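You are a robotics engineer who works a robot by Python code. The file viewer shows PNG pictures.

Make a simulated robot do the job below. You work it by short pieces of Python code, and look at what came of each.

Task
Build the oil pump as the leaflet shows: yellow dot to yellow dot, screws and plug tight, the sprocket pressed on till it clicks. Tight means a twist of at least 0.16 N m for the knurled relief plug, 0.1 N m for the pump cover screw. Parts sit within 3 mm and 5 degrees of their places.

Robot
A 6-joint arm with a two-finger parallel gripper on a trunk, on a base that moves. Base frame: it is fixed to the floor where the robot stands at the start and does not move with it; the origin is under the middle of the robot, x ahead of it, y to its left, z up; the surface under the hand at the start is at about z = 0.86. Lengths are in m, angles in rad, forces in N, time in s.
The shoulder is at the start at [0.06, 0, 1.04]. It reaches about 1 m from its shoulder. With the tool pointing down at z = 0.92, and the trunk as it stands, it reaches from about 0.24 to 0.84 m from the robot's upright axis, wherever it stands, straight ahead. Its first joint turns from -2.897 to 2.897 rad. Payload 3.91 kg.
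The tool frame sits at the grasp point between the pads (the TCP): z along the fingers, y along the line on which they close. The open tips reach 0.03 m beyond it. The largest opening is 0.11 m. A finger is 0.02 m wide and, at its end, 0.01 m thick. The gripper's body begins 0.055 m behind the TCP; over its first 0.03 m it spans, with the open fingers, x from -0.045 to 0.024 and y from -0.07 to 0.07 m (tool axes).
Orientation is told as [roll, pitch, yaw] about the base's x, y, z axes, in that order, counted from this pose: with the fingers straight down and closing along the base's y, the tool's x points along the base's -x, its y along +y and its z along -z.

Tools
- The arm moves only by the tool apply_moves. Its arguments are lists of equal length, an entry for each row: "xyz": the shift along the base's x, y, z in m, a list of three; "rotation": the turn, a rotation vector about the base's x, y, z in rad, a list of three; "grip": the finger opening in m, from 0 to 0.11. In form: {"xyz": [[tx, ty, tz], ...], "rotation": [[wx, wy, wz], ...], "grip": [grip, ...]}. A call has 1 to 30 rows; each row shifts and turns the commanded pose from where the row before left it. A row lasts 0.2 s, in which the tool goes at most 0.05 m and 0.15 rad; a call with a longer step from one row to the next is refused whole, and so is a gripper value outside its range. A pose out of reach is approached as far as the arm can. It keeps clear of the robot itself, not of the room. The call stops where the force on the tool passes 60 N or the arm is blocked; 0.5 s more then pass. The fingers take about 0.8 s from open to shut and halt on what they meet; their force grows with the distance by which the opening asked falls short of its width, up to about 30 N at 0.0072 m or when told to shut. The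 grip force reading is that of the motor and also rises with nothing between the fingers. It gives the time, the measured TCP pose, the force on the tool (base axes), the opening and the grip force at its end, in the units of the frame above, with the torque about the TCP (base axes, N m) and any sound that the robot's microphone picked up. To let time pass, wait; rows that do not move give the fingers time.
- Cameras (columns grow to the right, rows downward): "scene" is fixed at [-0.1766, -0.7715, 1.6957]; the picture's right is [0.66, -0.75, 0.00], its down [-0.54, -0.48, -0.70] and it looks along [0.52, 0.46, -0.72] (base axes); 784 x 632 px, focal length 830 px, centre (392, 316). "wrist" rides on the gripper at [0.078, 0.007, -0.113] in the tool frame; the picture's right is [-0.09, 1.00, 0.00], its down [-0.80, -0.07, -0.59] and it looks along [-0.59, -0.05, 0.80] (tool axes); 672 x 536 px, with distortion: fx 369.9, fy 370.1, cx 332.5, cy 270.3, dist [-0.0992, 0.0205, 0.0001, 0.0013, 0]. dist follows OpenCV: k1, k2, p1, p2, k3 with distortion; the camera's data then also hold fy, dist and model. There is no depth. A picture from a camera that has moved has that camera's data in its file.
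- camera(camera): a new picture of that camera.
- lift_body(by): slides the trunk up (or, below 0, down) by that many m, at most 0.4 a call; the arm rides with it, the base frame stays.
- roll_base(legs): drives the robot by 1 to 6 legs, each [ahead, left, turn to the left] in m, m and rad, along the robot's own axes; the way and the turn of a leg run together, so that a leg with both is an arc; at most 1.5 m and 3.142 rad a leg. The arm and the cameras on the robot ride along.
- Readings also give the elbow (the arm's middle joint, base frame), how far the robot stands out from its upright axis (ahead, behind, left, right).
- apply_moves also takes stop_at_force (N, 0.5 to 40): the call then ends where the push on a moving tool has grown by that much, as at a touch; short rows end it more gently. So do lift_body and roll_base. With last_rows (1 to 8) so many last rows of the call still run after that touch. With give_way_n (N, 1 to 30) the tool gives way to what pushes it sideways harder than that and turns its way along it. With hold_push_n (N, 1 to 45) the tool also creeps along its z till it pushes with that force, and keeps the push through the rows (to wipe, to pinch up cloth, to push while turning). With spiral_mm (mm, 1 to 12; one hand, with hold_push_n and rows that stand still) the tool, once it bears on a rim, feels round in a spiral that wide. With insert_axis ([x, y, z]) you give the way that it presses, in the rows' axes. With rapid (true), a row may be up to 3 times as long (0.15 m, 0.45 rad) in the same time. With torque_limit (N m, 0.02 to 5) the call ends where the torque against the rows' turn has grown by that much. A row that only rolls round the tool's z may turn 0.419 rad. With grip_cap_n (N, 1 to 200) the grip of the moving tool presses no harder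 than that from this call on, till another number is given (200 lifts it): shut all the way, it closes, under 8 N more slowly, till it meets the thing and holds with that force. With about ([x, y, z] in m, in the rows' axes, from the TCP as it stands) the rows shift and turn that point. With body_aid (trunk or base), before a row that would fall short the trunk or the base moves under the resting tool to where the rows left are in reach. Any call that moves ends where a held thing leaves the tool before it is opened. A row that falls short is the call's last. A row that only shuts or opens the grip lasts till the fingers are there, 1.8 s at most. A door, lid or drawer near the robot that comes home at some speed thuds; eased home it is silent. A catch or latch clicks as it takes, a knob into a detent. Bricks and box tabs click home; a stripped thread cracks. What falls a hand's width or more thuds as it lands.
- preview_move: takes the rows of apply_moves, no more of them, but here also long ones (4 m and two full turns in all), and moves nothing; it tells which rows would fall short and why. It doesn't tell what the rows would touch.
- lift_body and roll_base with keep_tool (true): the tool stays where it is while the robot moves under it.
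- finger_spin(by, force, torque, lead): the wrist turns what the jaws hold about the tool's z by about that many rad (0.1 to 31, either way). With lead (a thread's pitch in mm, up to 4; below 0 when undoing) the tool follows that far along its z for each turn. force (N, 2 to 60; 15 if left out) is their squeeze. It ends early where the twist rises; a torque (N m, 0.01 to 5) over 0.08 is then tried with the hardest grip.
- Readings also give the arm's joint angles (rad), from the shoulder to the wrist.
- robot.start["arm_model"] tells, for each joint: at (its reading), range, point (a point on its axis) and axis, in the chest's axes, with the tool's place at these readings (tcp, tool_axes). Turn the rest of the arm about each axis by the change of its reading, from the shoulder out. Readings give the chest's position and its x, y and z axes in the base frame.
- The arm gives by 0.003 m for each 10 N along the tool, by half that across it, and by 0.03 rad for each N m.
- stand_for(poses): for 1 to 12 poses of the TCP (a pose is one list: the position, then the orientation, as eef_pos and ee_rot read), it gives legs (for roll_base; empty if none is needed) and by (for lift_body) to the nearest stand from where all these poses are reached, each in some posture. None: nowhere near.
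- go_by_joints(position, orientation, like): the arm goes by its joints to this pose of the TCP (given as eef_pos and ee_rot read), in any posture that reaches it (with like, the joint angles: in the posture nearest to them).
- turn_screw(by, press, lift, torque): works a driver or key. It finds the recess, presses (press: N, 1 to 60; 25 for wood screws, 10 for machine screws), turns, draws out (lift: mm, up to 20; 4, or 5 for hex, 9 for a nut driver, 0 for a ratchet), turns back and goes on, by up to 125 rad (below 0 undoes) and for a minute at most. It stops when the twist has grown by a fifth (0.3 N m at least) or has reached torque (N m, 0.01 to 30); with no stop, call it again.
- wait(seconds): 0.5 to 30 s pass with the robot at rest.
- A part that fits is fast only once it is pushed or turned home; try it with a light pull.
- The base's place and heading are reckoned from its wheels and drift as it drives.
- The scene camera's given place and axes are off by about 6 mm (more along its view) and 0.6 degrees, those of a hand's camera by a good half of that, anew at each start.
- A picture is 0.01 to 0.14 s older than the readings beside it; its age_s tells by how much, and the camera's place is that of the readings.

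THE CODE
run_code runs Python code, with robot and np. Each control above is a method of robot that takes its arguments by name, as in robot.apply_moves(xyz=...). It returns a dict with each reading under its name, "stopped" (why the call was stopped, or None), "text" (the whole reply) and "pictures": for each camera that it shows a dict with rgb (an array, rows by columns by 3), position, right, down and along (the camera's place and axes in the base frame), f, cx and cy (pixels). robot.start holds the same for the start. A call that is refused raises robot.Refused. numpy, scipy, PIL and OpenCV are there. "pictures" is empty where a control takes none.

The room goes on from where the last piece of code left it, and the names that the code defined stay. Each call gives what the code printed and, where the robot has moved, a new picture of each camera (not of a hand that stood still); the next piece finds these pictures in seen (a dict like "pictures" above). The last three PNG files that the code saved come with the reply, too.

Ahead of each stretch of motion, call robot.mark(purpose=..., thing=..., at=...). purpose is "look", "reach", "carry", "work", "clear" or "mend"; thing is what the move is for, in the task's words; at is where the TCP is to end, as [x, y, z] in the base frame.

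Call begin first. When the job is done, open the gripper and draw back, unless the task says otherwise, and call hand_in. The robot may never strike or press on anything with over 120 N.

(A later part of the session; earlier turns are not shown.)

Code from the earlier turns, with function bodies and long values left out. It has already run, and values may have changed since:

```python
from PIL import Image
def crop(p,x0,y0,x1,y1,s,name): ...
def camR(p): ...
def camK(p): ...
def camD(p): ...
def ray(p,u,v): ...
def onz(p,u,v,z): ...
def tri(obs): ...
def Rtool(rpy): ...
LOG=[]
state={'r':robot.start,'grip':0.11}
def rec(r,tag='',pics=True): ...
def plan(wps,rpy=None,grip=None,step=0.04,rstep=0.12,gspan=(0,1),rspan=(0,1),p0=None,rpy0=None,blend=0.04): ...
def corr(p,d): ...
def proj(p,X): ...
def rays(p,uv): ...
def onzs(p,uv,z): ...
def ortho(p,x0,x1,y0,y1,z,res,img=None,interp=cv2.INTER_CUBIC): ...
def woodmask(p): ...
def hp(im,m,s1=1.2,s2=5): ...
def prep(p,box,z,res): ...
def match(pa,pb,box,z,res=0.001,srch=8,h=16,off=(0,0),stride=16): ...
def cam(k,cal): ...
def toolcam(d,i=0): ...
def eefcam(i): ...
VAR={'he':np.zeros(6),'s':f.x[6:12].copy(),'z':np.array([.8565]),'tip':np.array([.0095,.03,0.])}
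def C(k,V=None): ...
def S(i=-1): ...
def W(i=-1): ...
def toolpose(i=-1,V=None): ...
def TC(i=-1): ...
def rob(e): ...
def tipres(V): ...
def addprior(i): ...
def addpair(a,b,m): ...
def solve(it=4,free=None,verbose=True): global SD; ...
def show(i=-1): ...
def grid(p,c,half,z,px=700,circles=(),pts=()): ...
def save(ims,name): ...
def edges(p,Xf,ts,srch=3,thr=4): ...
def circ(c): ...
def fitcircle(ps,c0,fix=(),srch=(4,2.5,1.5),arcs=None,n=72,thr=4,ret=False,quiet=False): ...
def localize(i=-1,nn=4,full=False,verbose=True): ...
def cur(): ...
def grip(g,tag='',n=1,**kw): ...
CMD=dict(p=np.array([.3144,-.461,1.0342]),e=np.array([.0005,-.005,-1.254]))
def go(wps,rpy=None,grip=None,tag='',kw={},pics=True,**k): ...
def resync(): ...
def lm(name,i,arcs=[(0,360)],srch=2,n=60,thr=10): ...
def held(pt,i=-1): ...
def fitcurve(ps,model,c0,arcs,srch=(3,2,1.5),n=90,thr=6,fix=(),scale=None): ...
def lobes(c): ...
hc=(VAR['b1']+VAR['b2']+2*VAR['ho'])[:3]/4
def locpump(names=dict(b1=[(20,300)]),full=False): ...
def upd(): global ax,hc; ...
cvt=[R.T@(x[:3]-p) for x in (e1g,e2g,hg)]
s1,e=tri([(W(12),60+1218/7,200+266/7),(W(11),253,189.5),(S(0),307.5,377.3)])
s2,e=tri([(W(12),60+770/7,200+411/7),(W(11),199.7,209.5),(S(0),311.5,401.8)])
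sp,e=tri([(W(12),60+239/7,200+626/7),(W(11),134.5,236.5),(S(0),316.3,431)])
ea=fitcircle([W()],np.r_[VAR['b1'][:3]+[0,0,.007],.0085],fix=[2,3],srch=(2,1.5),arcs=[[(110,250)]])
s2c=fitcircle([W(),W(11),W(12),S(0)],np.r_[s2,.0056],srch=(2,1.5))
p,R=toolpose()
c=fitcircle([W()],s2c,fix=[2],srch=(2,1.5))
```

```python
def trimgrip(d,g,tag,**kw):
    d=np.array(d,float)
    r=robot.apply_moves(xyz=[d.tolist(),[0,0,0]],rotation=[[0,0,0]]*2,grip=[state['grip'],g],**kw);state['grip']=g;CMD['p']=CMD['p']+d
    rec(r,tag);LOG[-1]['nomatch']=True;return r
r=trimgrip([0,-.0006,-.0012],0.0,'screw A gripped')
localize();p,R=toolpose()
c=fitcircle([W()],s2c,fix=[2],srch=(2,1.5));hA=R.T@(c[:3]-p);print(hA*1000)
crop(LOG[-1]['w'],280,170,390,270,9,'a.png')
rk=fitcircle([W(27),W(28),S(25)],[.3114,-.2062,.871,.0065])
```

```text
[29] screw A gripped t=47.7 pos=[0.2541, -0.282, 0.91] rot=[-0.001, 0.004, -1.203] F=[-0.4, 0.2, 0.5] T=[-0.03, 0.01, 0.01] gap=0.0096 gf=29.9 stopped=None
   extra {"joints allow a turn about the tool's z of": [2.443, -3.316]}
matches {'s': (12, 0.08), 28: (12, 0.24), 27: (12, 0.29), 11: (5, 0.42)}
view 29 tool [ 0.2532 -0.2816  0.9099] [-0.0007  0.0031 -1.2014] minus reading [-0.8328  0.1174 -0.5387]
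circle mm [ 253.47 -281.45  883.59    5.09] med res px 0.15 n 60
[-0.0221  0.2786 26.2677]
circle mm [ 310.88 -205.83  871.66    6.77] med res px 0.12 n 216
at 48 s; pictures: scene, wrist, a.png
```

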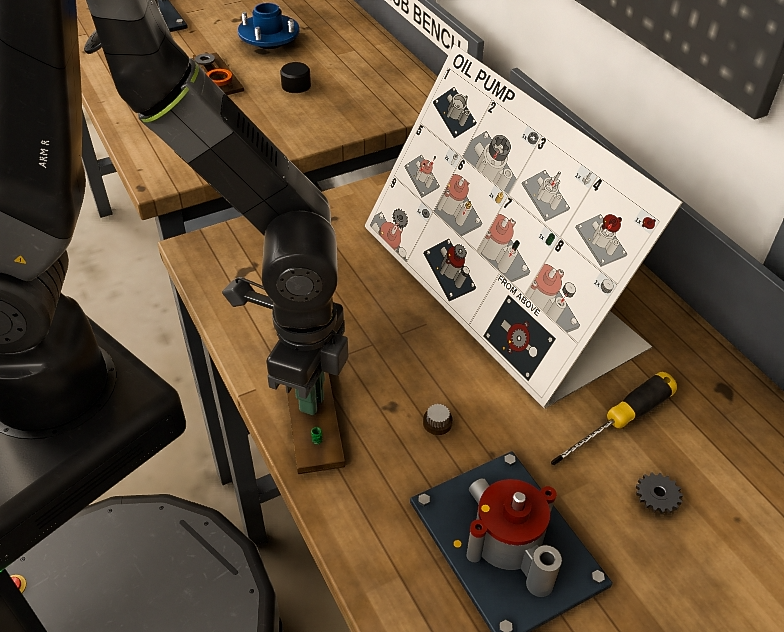

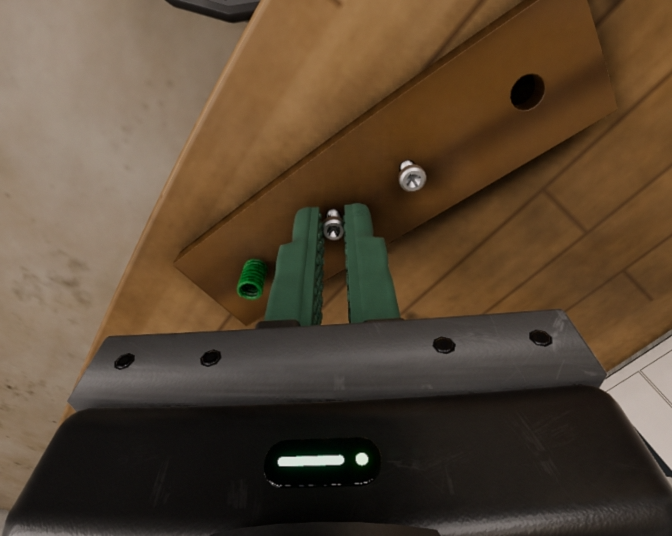

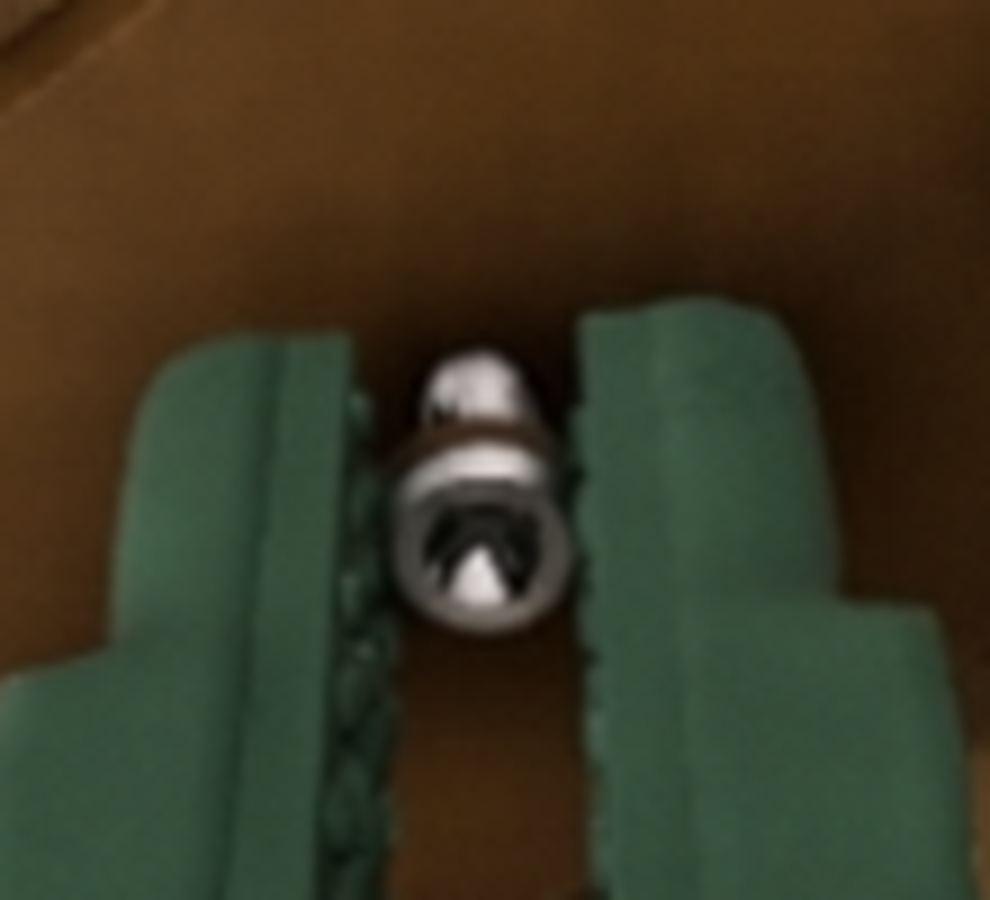

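```python
upd();B1=VAR['b1'][:3].copy();B2=VAR['b2'][:3].copy()
robot.mark(purpose='carry',thing='pump cover screw',at=[B1[0],B1[1],0.968])
c=CMD['p']
r=go([[c[0],c[1],.995],[B1[0]-.0005,B1[1],1.02],[B1[0]-.0005,B1[1],.985]],[0,0,-1.0],None,'screw A over ear',rspan=(.2,.8),step=.04,blend=.045)
locpump({})
crop(LOG[-1]['w'],280,160,390,260,9,'a.png')
crop(LOG[-1]['s'],450,480,510,550,13,'b.png')
```

```text
hc [ 271.9326 -566.1157  920.7125] ax [ 270.7326 -569.3157  920.7125] b1 [ 231.0647 -551.067   920.6652    8.0805] b2 [ 312.7721 -581.0873  920.7829    8.0886] rel [ 251.1451 -622.405   924.7545   14.0674]
[30] screw A over ear t=50.3 pos=[0.2326, -0.5509, 0.9857] rot=[0.001, 0.002, -1.0] F=[-0.1, 1.2, 0.5] T=[0.02, -0.01, -0.03] gap=0.0095 gf=29.7 stopped=None
   extra {"joints allow a turn about the tool's z of": [3.142, -2.793]}
view 30 tool [ 0.2322 -0.5511  0.9856] [ 0.0016  0.001  -0.9992] minus reading [-0.2749 -0.4666 -0.5055]
view 30 tool [ 0.2322 -0.5511  0.9856] [ 0.0016  0.001  -0.9992] minus reading [-0.2749 -0.4666 -0.5055]
at 50 s; pictures: scene, wrist, a.png, b.png
```

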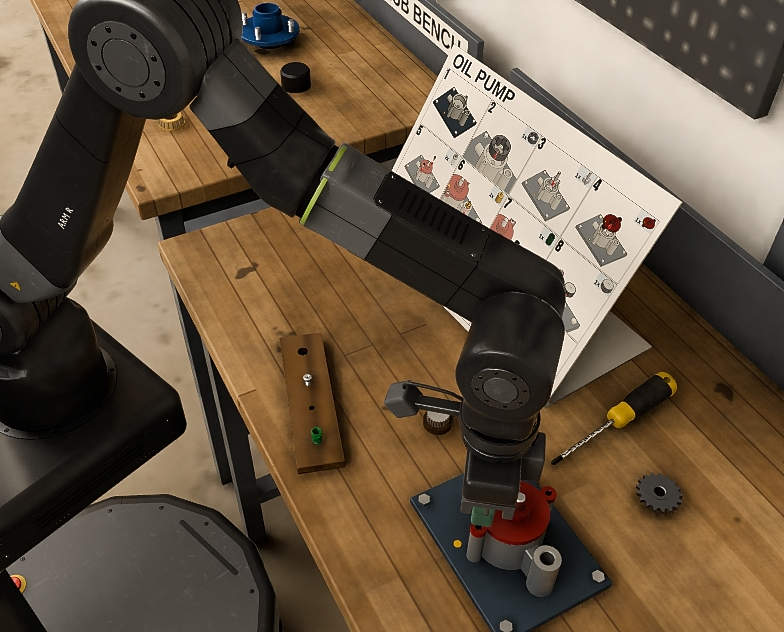

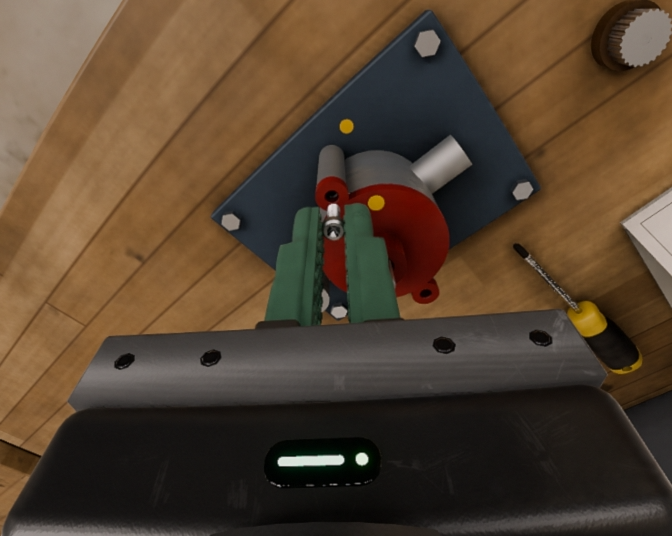

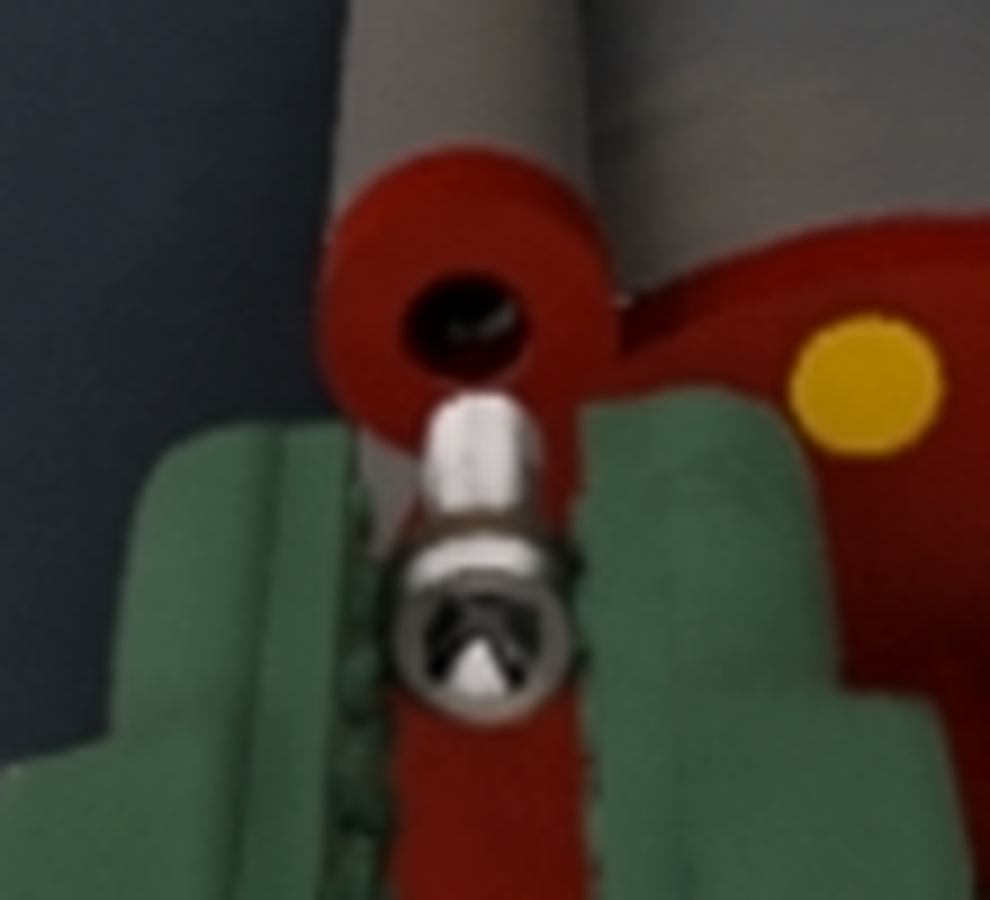

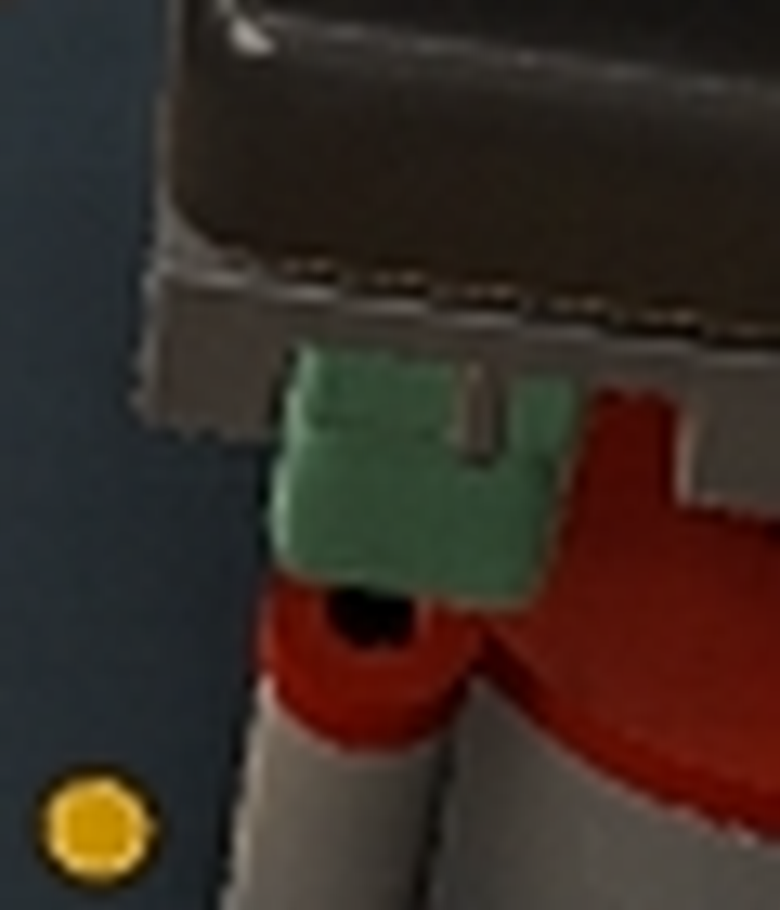

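```python
for z in (.0263,.0285,.040,.042,.044,.046,.048,.050): print(z,proj(TC(),[[.003,0,z],[0,0,z],[.006,0,z]]).ravel())
print('seen tip edge',280+480/9,160+390/9,'head edge',160+512/9)
ea=fitcircle([W(),S(29),W(26)],ea,fix=[3],srch=(2,1.5),arcs=[[(40,260)],[(30,290)],[(110,250)]])
eh=fitcircle([W()],np.r_[ea[:3],.0035],fix=[2],srch=(2,1.5))
c=fitcircle([TC()],np.r_[hA,.0051],fix=[2],srch=(2,1.5))
print((held([0,.0002,.045])-B1)*1000)
save([grid(W(),ea,.015,ea[2],600,[ea[[0,1,3]],np.r_[B1[:2],.003]])],'a.png')
```

```text
0.0263 [332.7602 223.9383 333.3466 229.828  332.1615 217.924 ]
0.0285 [332.7693 221.4641 333.3491 227.3152 332.1774 215.4911]
0.04 [332.8142 209.371  333.3621 215.0225 332.2556 203.6098]
0.042 [332.8216 207.4015 333.3644 213.0189 332.2685 201.6764]
0.044 [332.8289 205.4688 333.3665 211.0523 332.2811 199.7796]
0.046 [332.8361 203.572  333.3687 209.1218 332.2935 197.9184]
0.048 [332.8432 201.7101 333.3709 207.2263 332.3057 196.0918]
0.05 [332.8502 199.8821 333.373  205.365  332.3178 194.299 ]
seen tip edge 333.3333333333333 203.33333333333334 head edge 216.88888888888889
circle mm [ 231.3  -550.84  927.58    8.5 ] med res px 0.16 n 94
circle mm [ 231.11 -550.56  927.58    3.39] med res px 0.14 n 59
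circle mm [ 0.03  0.22 26.27  5.03] med res px 0.21 n 58
[ 1.3646  0.1054 19.9122]
at 50 s; pictures: a.png
```

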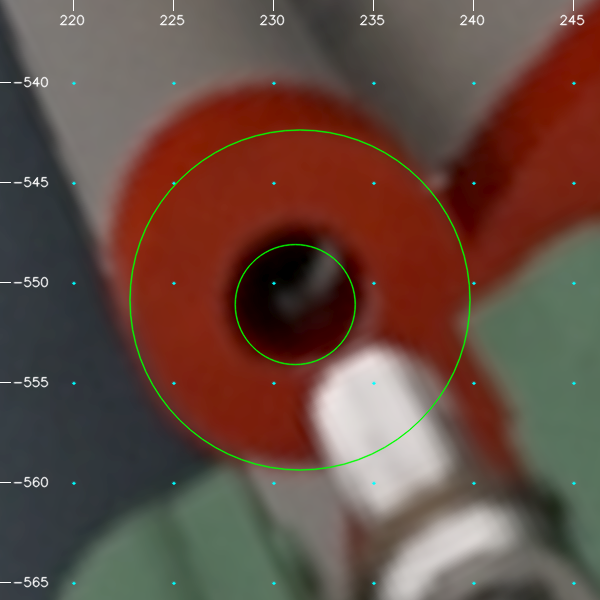

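```python
tipA=np.array([0,.0002,.0475]);p,R=toolpose()
r=go([CMD['p']+[-.0011,0,.9765-p[2]]],None,None,'screw A at ear',step=.005)
locpump({});print((held(tipA)-B1)*1000)
crop(LOG[-1]['w'],280,160,390,260,9,'a.png')
```

```text
[31] screw A at ear t=51.0 pos=[0.2313, -0.5513, 0.9753] rot=[0.001, 0.003, -1.0] F=[-0.6, 0.4, -0.2] T=[0.01, 0.01, 0.01] gap=0.0095 gf=29.9 stopped=None
   extra {"joints allow a turn about the tool's z of": [3.142, -2.793]}
view 31 tool [ 0.2307 -0.551   0.9753] [ 0.0021  0.002  -0.9993] minus reading [-0.032   0.3099 -0.0929]
view 31 tool [ 0.2307 -0.551   0.9753] [ 0.0021  0.002  -0.9993] minus reading [-0.032   0.3099 -0.0929]
[-0.171   0.344   7.1806]
at 51 s; pictures: scene, wrist, a.png
```

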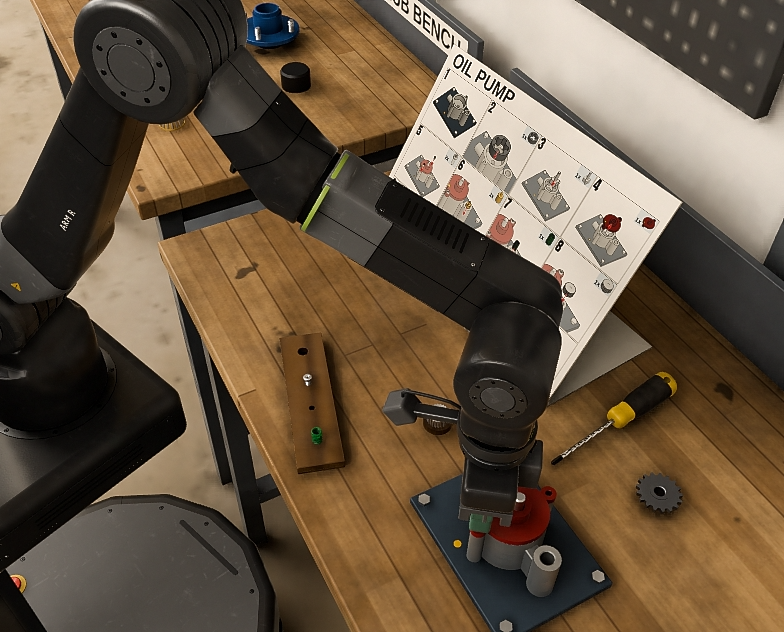

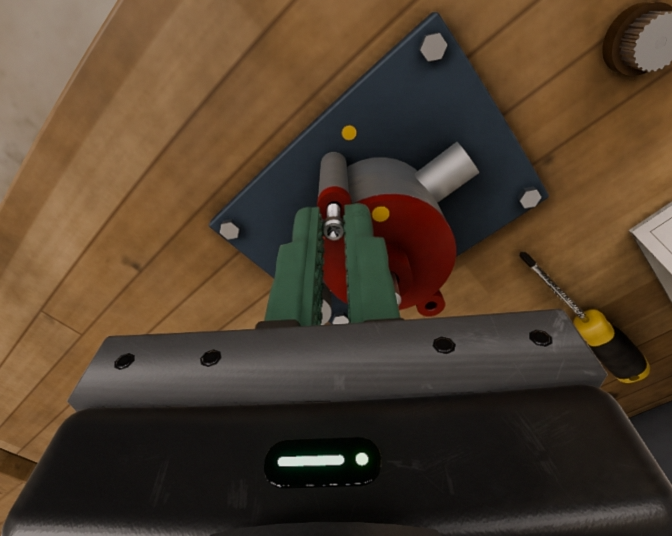

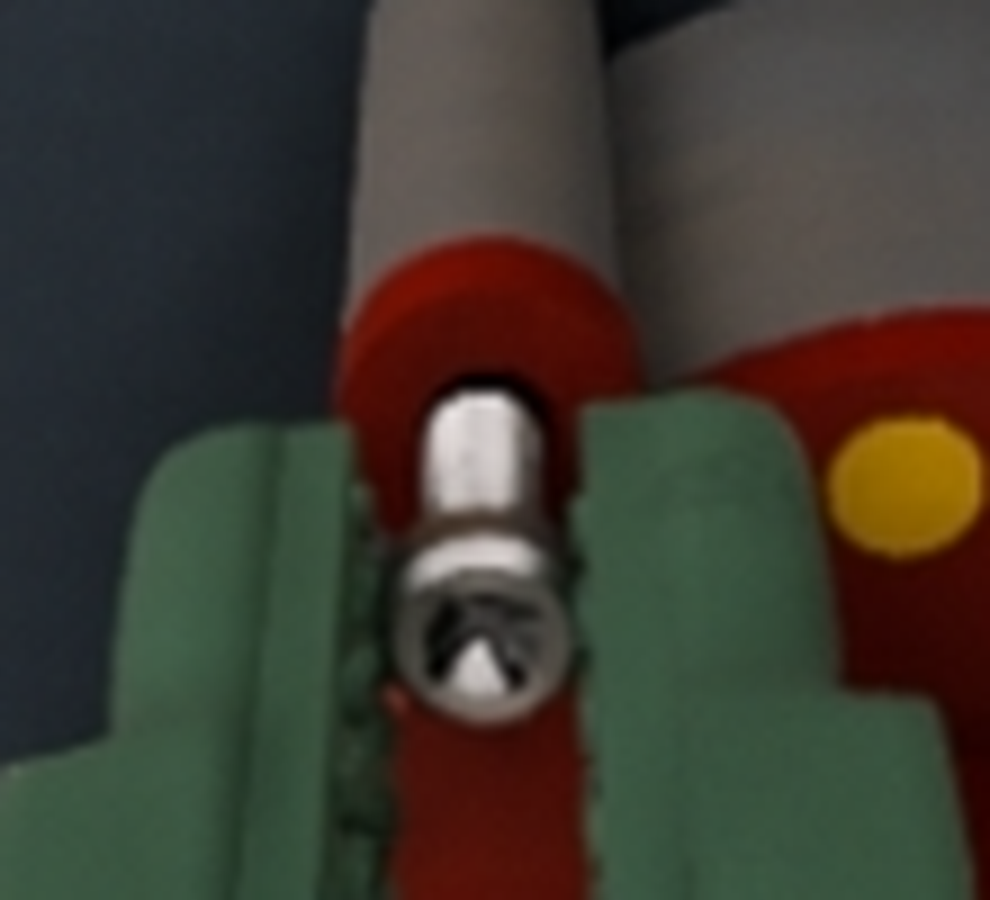

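```python
a=CMD['p']+[.0002,-.0002,-.0005]
r=go([a,a+[0,0,-.0155]],None,None,'screw A in',step=.0012,blend=.0005,kw=dict(stop_at_force=3))
locpump({});print((held(tipA)-B1)*1000)
c=fitcircle([TC()],np.r_[hA,.0051],fix=[2],srch=(2,1.5))
crop(LOG[-1]['w'],280,160,390,260,9,'a.png')
```

```text
[32] screw A in t=54.3 pos=[0.2315, -0.5506, 0.962] rot=[0.003, 0.002, -0.998] F=[1.9, 0.9, -0.1] T=[0.04, -0.01, 0.05] gap=0.0095 gf=29.4 stopped=stopped in row 14: the force on the tool changed by as much as was asked; the commanded pose now lies on the row's line, as far along as the tool got
   extra {"joints allow a turn about the tool's z of": [3.142, -2.793], 'stopped in row 14': "the force on the tool changed by as much as was asked; the commanded pose now lies on the row's line, as far along as the tool got"}
clock: 54.3
eef_pos: [0.2315, -0.5506, 0.962]
ee_rot: [0.003, 0.002, -0.998]
contact_force: [1.9, 0.9, -0.1]
wrist_torque: [0.04, -0.01, 0.05]
finger_gap: 0.0095
grip_force: 29.4
joint angles: [1.157, 0.799, 0.0, 1.243, 0.002, 1.101, -0.159]
elbow: [0.1684, -0.2491, 1.3753]
joints allow a turn about the tool's z of: [3.142, -2.793]
trunk travel left (down, up): [-0.455, 0.085]
robot x, y, heading: [0.0021, -0.0015, -0.001]
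stands out: [0.342, 0.28, 0.28, 0.602]
chest position: [0.0001, -0.0012, 1.04]
chest axes: [[1.0, 0.0001, -0.0005], [-0.0001, 1.0, 0.0018], [0.0005, -0.0018, 1.0]]
stopped in row 14: the force on the tool changed by as much as was asked; the commanded pose now lies on the row's line, as far along as the tool got
view 32 tool [ 0.2308 -0.5509  0.9618] [ 0.003   0.0012 -0.9989] minus reading [-0.8048 -0.1554  0.4194]
view 32 tool [ 0.2308 -0.5509  0.9618] [ 0.003   0.0012 -0.9989] minus reading [-0.8048 -0.1554  0.4194]
[-0.0237  0.3887 -6.3551]
circle mm [-0.13  0.4  26.27  5.14] med res px 0.30 n 57
at 54 s; pictures: scene, wrist, a.png
```

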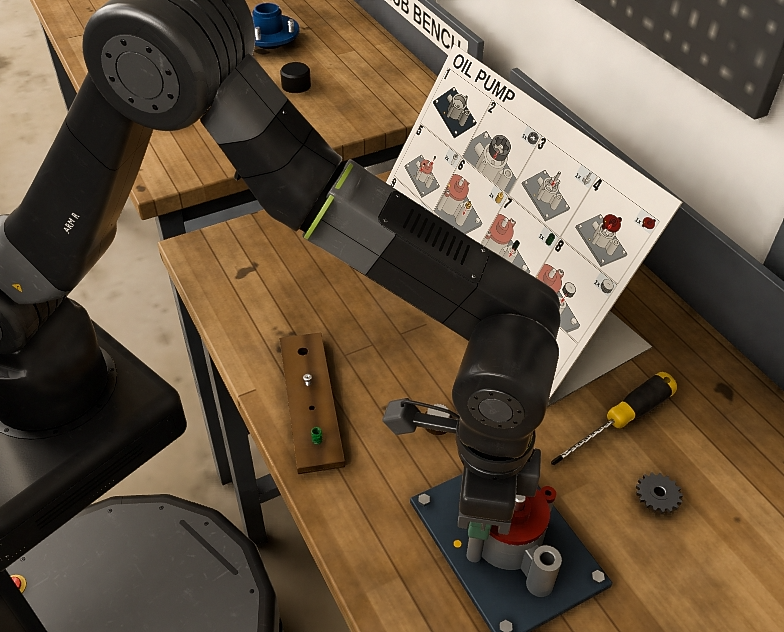

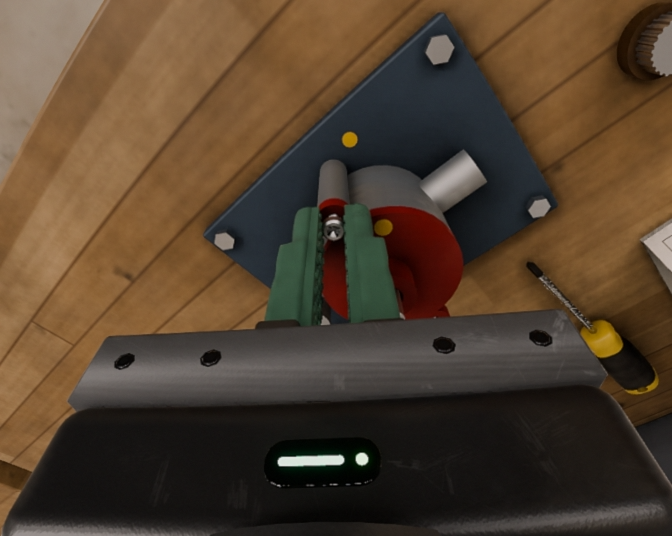

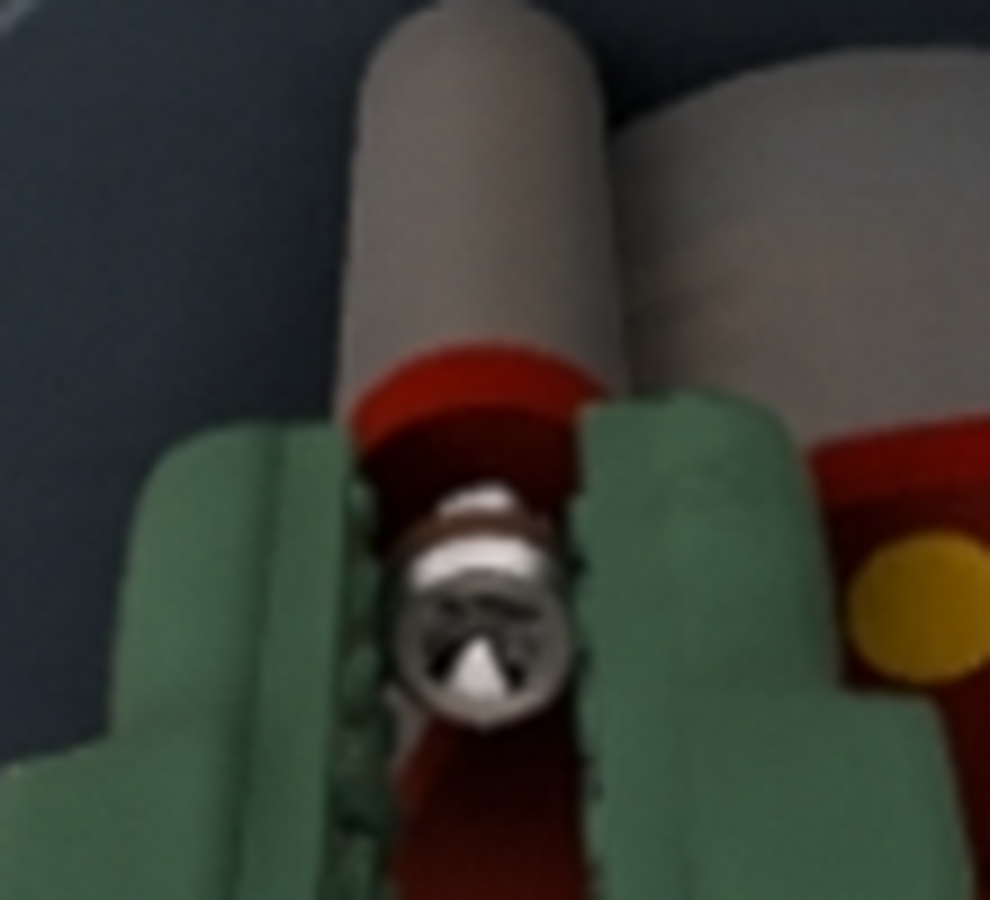

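```python
robot.mark(purpose='work',thing='pump cover screw',at=[B1[0],B1[1],0.959])
def spin(tag,**k):
    r=robot.finger_spin(**k);rec(r,tag);state['grip']=r['finger_gap'];LOG[-1]['nomatch']=True
    print(r['joint angles']);localize(verbose=False);resync();return r
def headz(B,z0,i=-1,r0=.0052):
    # height of the head's bright ring, the screw being on the boss's axis
    c=fitcircle([W(i)],[B[0],B[1],z0,r0],fix=[2],srch=(3,2,1.5),quiet=True)
    o=W(i)['position'];d=c[:3]-o;t=((B[:2]-o[:2])@d[:2])/(d[:2]@d[:2]);X=o+t*d
    print('head z %.2f side %s r %.2f'%(X[2]*1000,np.round((X-B)[:2]*1000,2),c[3]*1000));return X[2]
headz(B1,.9355)
r=spin('screw A turn 1',by=6.3,force=15,torque=0.15,lead=1.0)
print(r['text'])
headz(B1,.9345)
crop(LOG[-1]['w'],280,160,390,260,9,'a.png')
```

```text
head z 935.22 side [0.17 0.09] r 5.13
[33] screw A turn 1 t=71.2 pos=[0.231, -0.5513, 0.9609] rot=[-0.002, -0.002, -1.026] F=[-0.2, 0.0, 0.3] T=[-0.01, -0.02, 0.03] gap=0.0179 gf=0.1 stopped=None
   extra {'mean force': [0.39, -0.04, -0.46], 'fingers rolled': 6.301, 'strokes': 4}
[1.155, 0.801, 0.0, 1.244, -0.002, 1.096, -0.127]
view 33 tool [ 0.2307 -0.5514  0.961 ] [-0.0013 -0.001  -1.0267] minus reading [-0.3263  0.1863 -0.0038]
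clock: 71.2
eef_pos: [0.231, -0.5513, 0.9609]
ee_rot: [-0.002, -0.002, -1.026]
contact_force: [-0.2, 0.0, 0.3]
mean force: [0.39, -0.04, -0.46]
wrist_torque: [-0.01, -0.02, 0.03]
finger_gap: 0.0179
grip_force: 0.1
joint angles: [1.155, 0.801, 0.0, 1.244, -0.002, 1.096, -0.127]
elbow: [0.171, -0.2527, 1.3755]
trunk travel left (down, up): [-0.455, 0.085]
robot x, y, heading: [0.0021, -0.0015, -0.001]
stands out: [0.343, 0.28, 0.28, 0.601]
chest position: [-0.0002, -0.0013, 1.0401]
chest axes: [[1.0, 0.0, -0.0002], [0.0, 1.0, 0.0019], [0.0002, -0.0019, 1.0]]
fingers rolled: 6.301
strokes: 4
head z 934.11 side [0.1  0.05] r 5.17
at 71 s; pictures: scene, wrist, a.png
```

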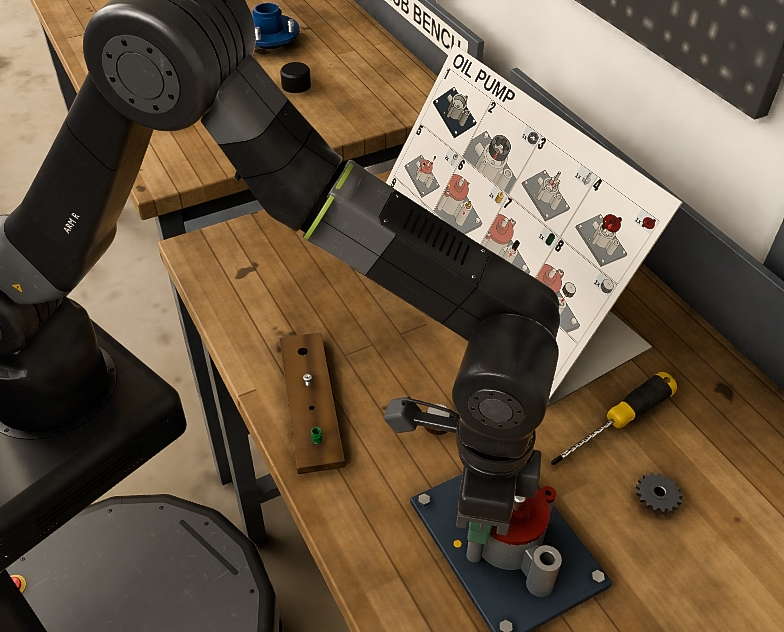

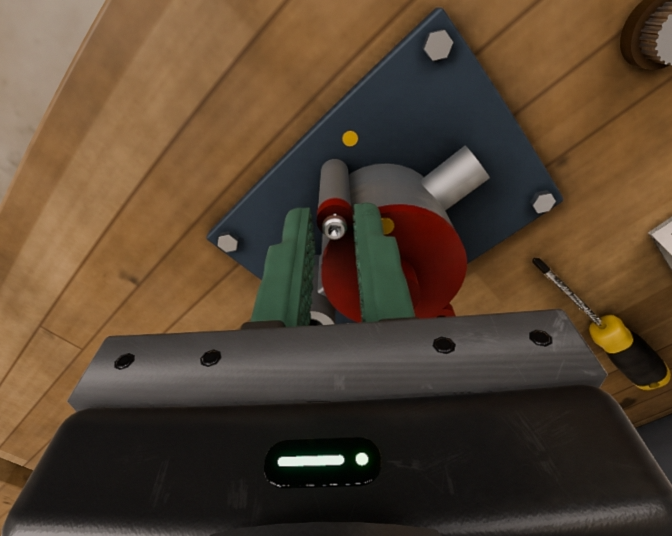

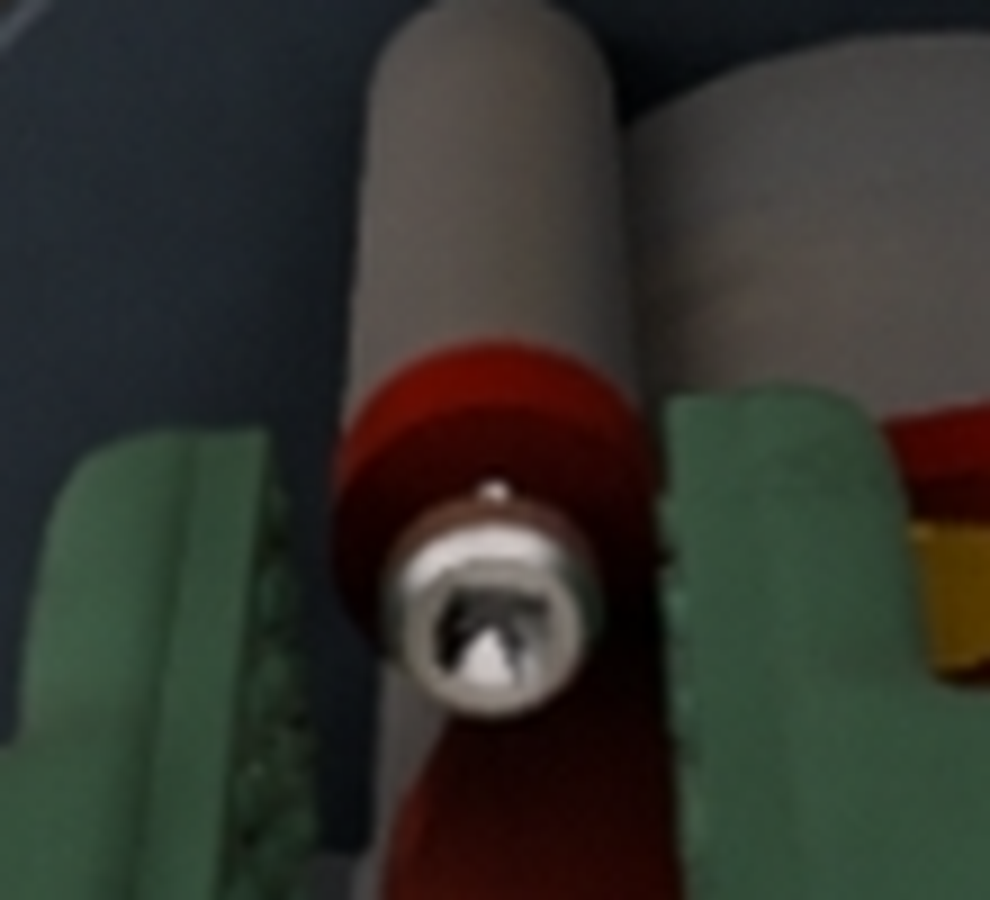

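```python
r=spin('screw A run down',by=31,force=15,torque=0.16,lead=0.5)
print(r['text'])
headz(B1,.930)
crop(LOG[-1]['w'],280,160,390,260,9,'a.png')
```

```text
[34] screw A run down t=135.4 pos=[0.2307, -0.5511, 0.9607] rot=[-0.002, 0.003, 2.451] F=[0.0, -0.2, 0.5] T=[0.02, -0.02, -0.02] gap=0.0377 gf=0.1 stopped=None
   extra {'mean force': [0.14, 0.8, -0.33], 'fingers rolled': 27.925, 'strokes': 10}
[1.157, 0.799, 0.0, 1.246, 0.003, 1.093, 2.674]
view 34 tool [ 0.231  -0.5514  0.9608] [-0.0016  0.0034  2.4516] minus reading [ 0.769  -0.1352  0.1199]
clock: 135.4
eef_pos: [0.2307, -0.5511, 0.9607]
ee_rot: [-0.002, 0.003, 2.451]
contact_force: [0.0, -0.2, 0.5]
mean force: [0.14, 0.8, -0.33]
wrist_torque: [0.02, -0.02, -0.02]
finger_gap: 0.0377
grip_force: 0.1
joint angles: [1.157, 0.799, 0.0, 1.246, 0.003, 1.093, 2.674]
elbow: [0.1688, -0.2503, 1.3775]
trunk travel left (down, up): [-0.455, 0.085]
robot x, y, heading: [0.0021, -0.0015, -0.001]
stands out: [0.341, 0.28, 0.28, 0.631]
chest position: [-0.0001, -0.0013, 1.04]
chest axes: [[1.0, 0.0, -0.0002], [0.0, 1.0, 0.0019], [0.0002, -0.0019, 1.0]]
fingers rolled: 27.925
strokes: 10
head z 930.64 side [0.14 0.14] r 5.27
at 135 s; pictures: scene, wrist, a.png
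```

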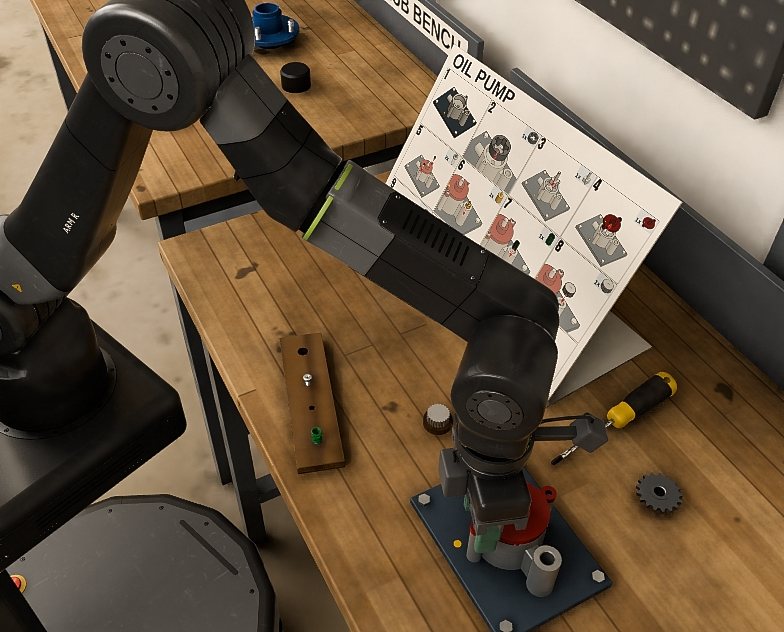

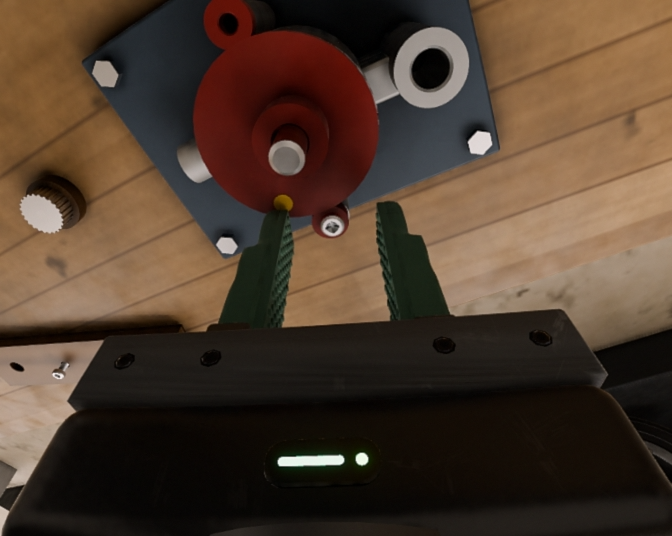

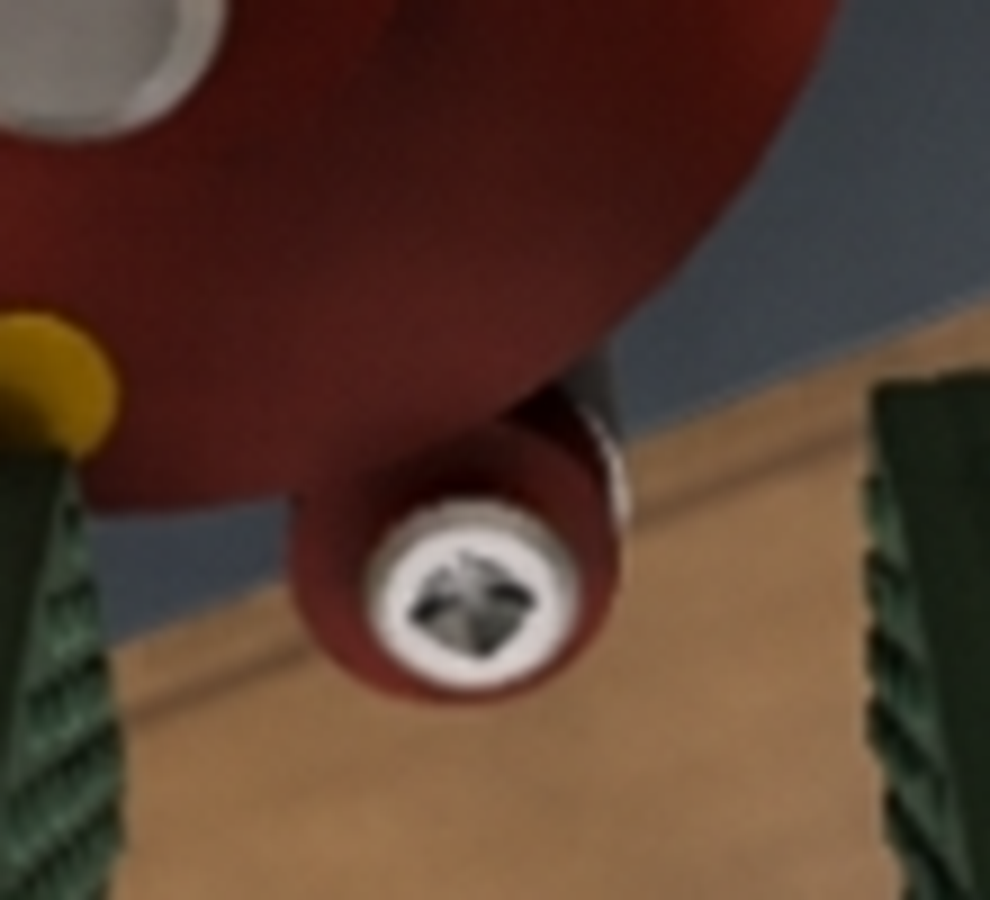

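```python
lm('rel',-1);solve(3);upd();show()
B1=VAR['b1'][:3].copy();B2=VAR['b2'][:3].copy();zc=B1[2]+.007
save([grid(W(),hc,.06,zc,750,[np.r_[B1[:2],.0085],np.r_[B2[:2],.0085],np.r_[hc[:2],.037]]),grid(S(),hc,.06,zc,750,[np.r_[B1[:2],.0085],np.r_[B2[:2],.0085],np.r_[hc[:2],.037]])],'a.png')
save([grid(p,B2,.015,zc,380,[np.r_[B2[:2],.0085]]) for p in (S(29),S(33),S(34),W(34))],'b.png')
print(CMD)
```

```text
he [-0.0009 -0.0029 -0.0055 -0.0084  0.0001 -0.0019] sd [0.0001 0.0006 0.0008 0.0003 0.0003 0.0003] z [0.8591] [0.001] tip [0.0096 0.0304 0.0008] s [ 0.0062 -0.0019  0.0164  0.0032  0.0081 -0.0119]
hc [ 271.8815 -565.9406  920.9913] ax [ 270.6815 -569.1406  920.9913] b1 [ 231.0322 -550.9019  920.9524    8.0763] b2 [ 312.7047 -580.9026  921.0574    8.0852] rel [ 251.106  -622.1827  925.0599   14.0586]
view 34 tool [ 0.2308 -0.5514  0.9608] [-0.0018  0.0025  2.4516] minus reading [ 0.5694 -0.1015  0.1685]
{'p': array([ 0.231 , -0.5514,  0.9608]), 'e': array([-0.0016,  0.0034, -3.8316])}
at 135 s; pictures: a.png, b.png
```

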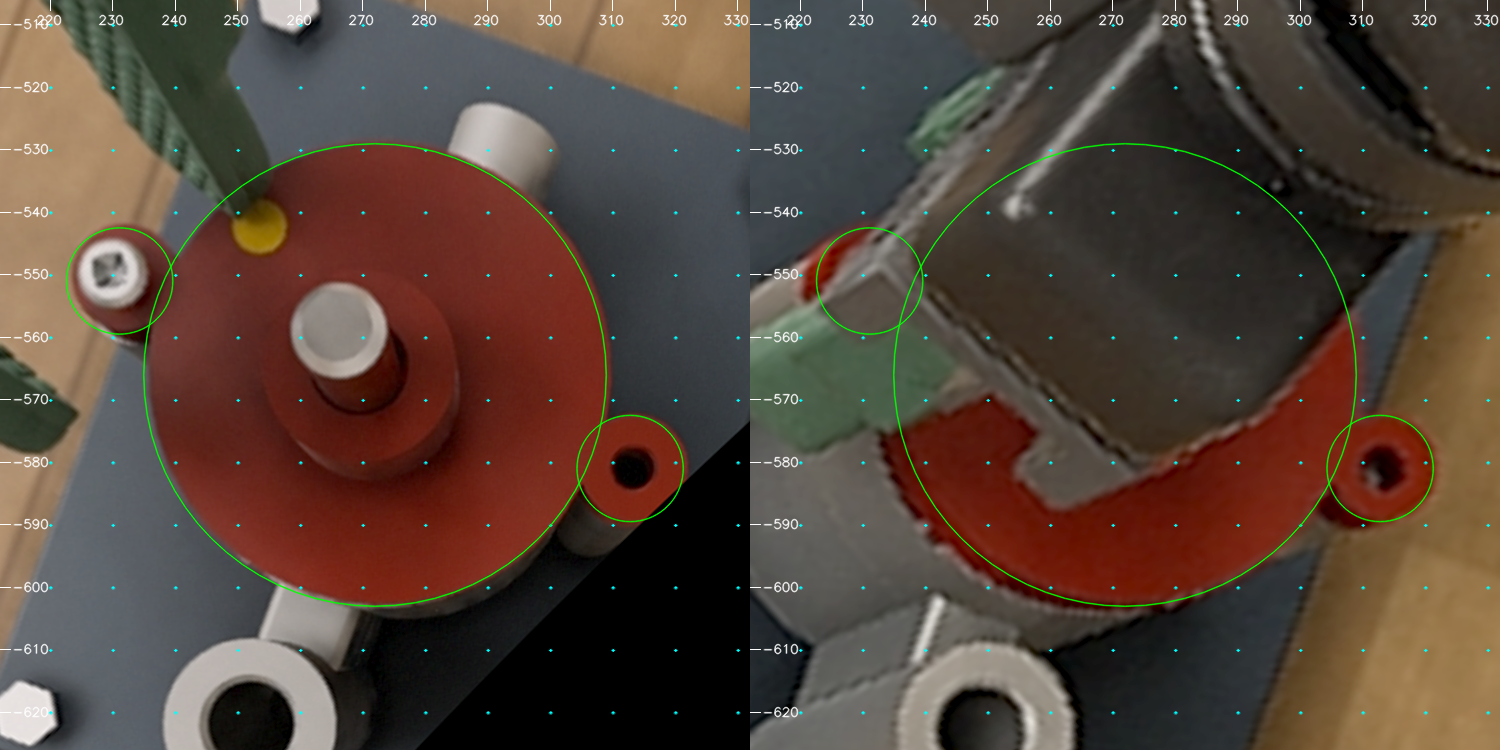

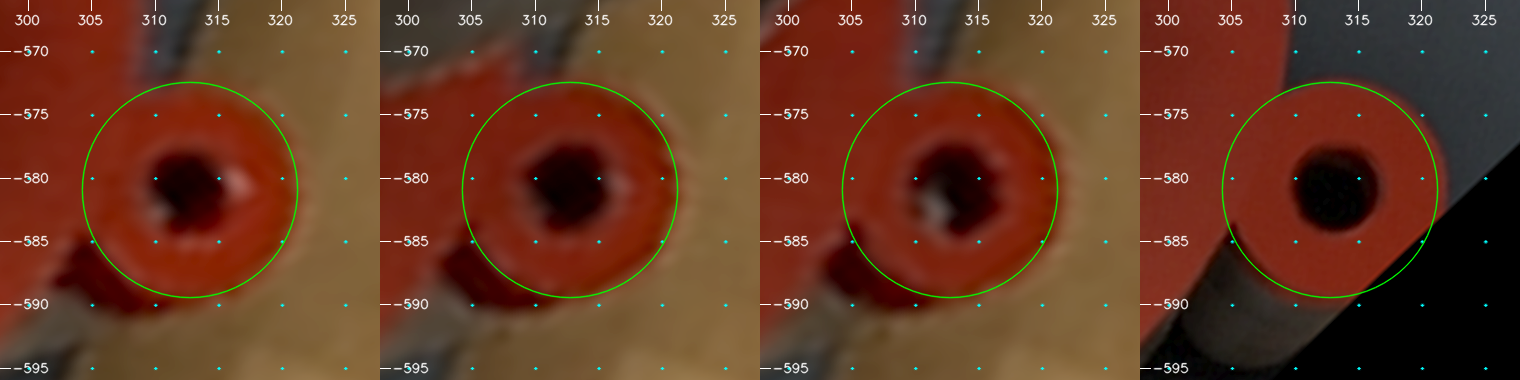

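```python
def j7(): return state['r']['joint angles'][6]
def rollrows(total,fast=.41,ramp=(.14,.28)):
    sgn=np.sign(total);T=abs(total);rr=[x for x in ramp if x<fast]
    if T<=2*sum(rr)+.05:
        n=max(1,int(np.ceil(T/min(fast,.28))));return [total/n]*n
    mid=T-2*sum(rr);n=int(np.ceil(mid/fast));return [sgn*x for x in rr+[mid/n]*n+rr[::-1]]
def roll(total,g,tag,d=(0,0,0),fast=.41,pre=False,ramp=(.14,.28),loc=True,**kw):
    """total>0: clockwise from above. pre: a first row that only works the fingers"""
    a=rollrows(total,fast,ramp);xyz=[[0,0,0] for _ in a];xyz[-1]=[float(x) for x in d];rot=[[0,0,-float(x)] for x in a]
    if pre: xyz=[[0,0,0]]+xyz;rot=[[0,0,0]]+rot
    j0=j7();r=robot.apply_moves(xyz=xyz,rotation=rot,grip=[g]*len(rot),**kw);state['grip']=g;rec(r,tag);LOG[-1]['nomatch']=True
    print('   j7',j0,'->',j7())
    if r['stopped']: CMD['e'][2]-=j7()-j0
    else: CMD['e'][2]-=total;CMD['p']=CMD['p']+d
    if loc: localize(verbose=False)
    return r
CMD['e'][:2]=0
r=roll(-5.3,0.018,'wind back',d=(.0002,.0004,-.0019),ramp=(.1,.2,.3))
headz(B1,.930);print((held([0,0,.0304])-B1)*1000)
crop(LOG[-1]['w'],280,160,390,260,9,'a.png')
```

```text
[35] wind back t=139.1 pos=[0.2319, -0.5509, 0.9586] rot=[0.003, 0.002, 1.478] F=[-0.5, 0.1, 0.9] T=[0.01, -0.05, 0.02] gap=0.0178 gf=0.2 stopped=None
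   extra {"joints allow a turn about the tool's z of": [5.585, -0.349]}
   j7 2.674 -> -2.627
view 35 tool [ 0.2321 -0.5506  0.9592] [0.0015 0.0012 1.4771] minus reading [-0.1612 -0.2513 -0.1014]
head z 930.94 side [ 0.03 -0.  ] r 5.27
[1.0335 0.2737 7.8573]
at 139 s; pictures: scene, wrist, a.png
```

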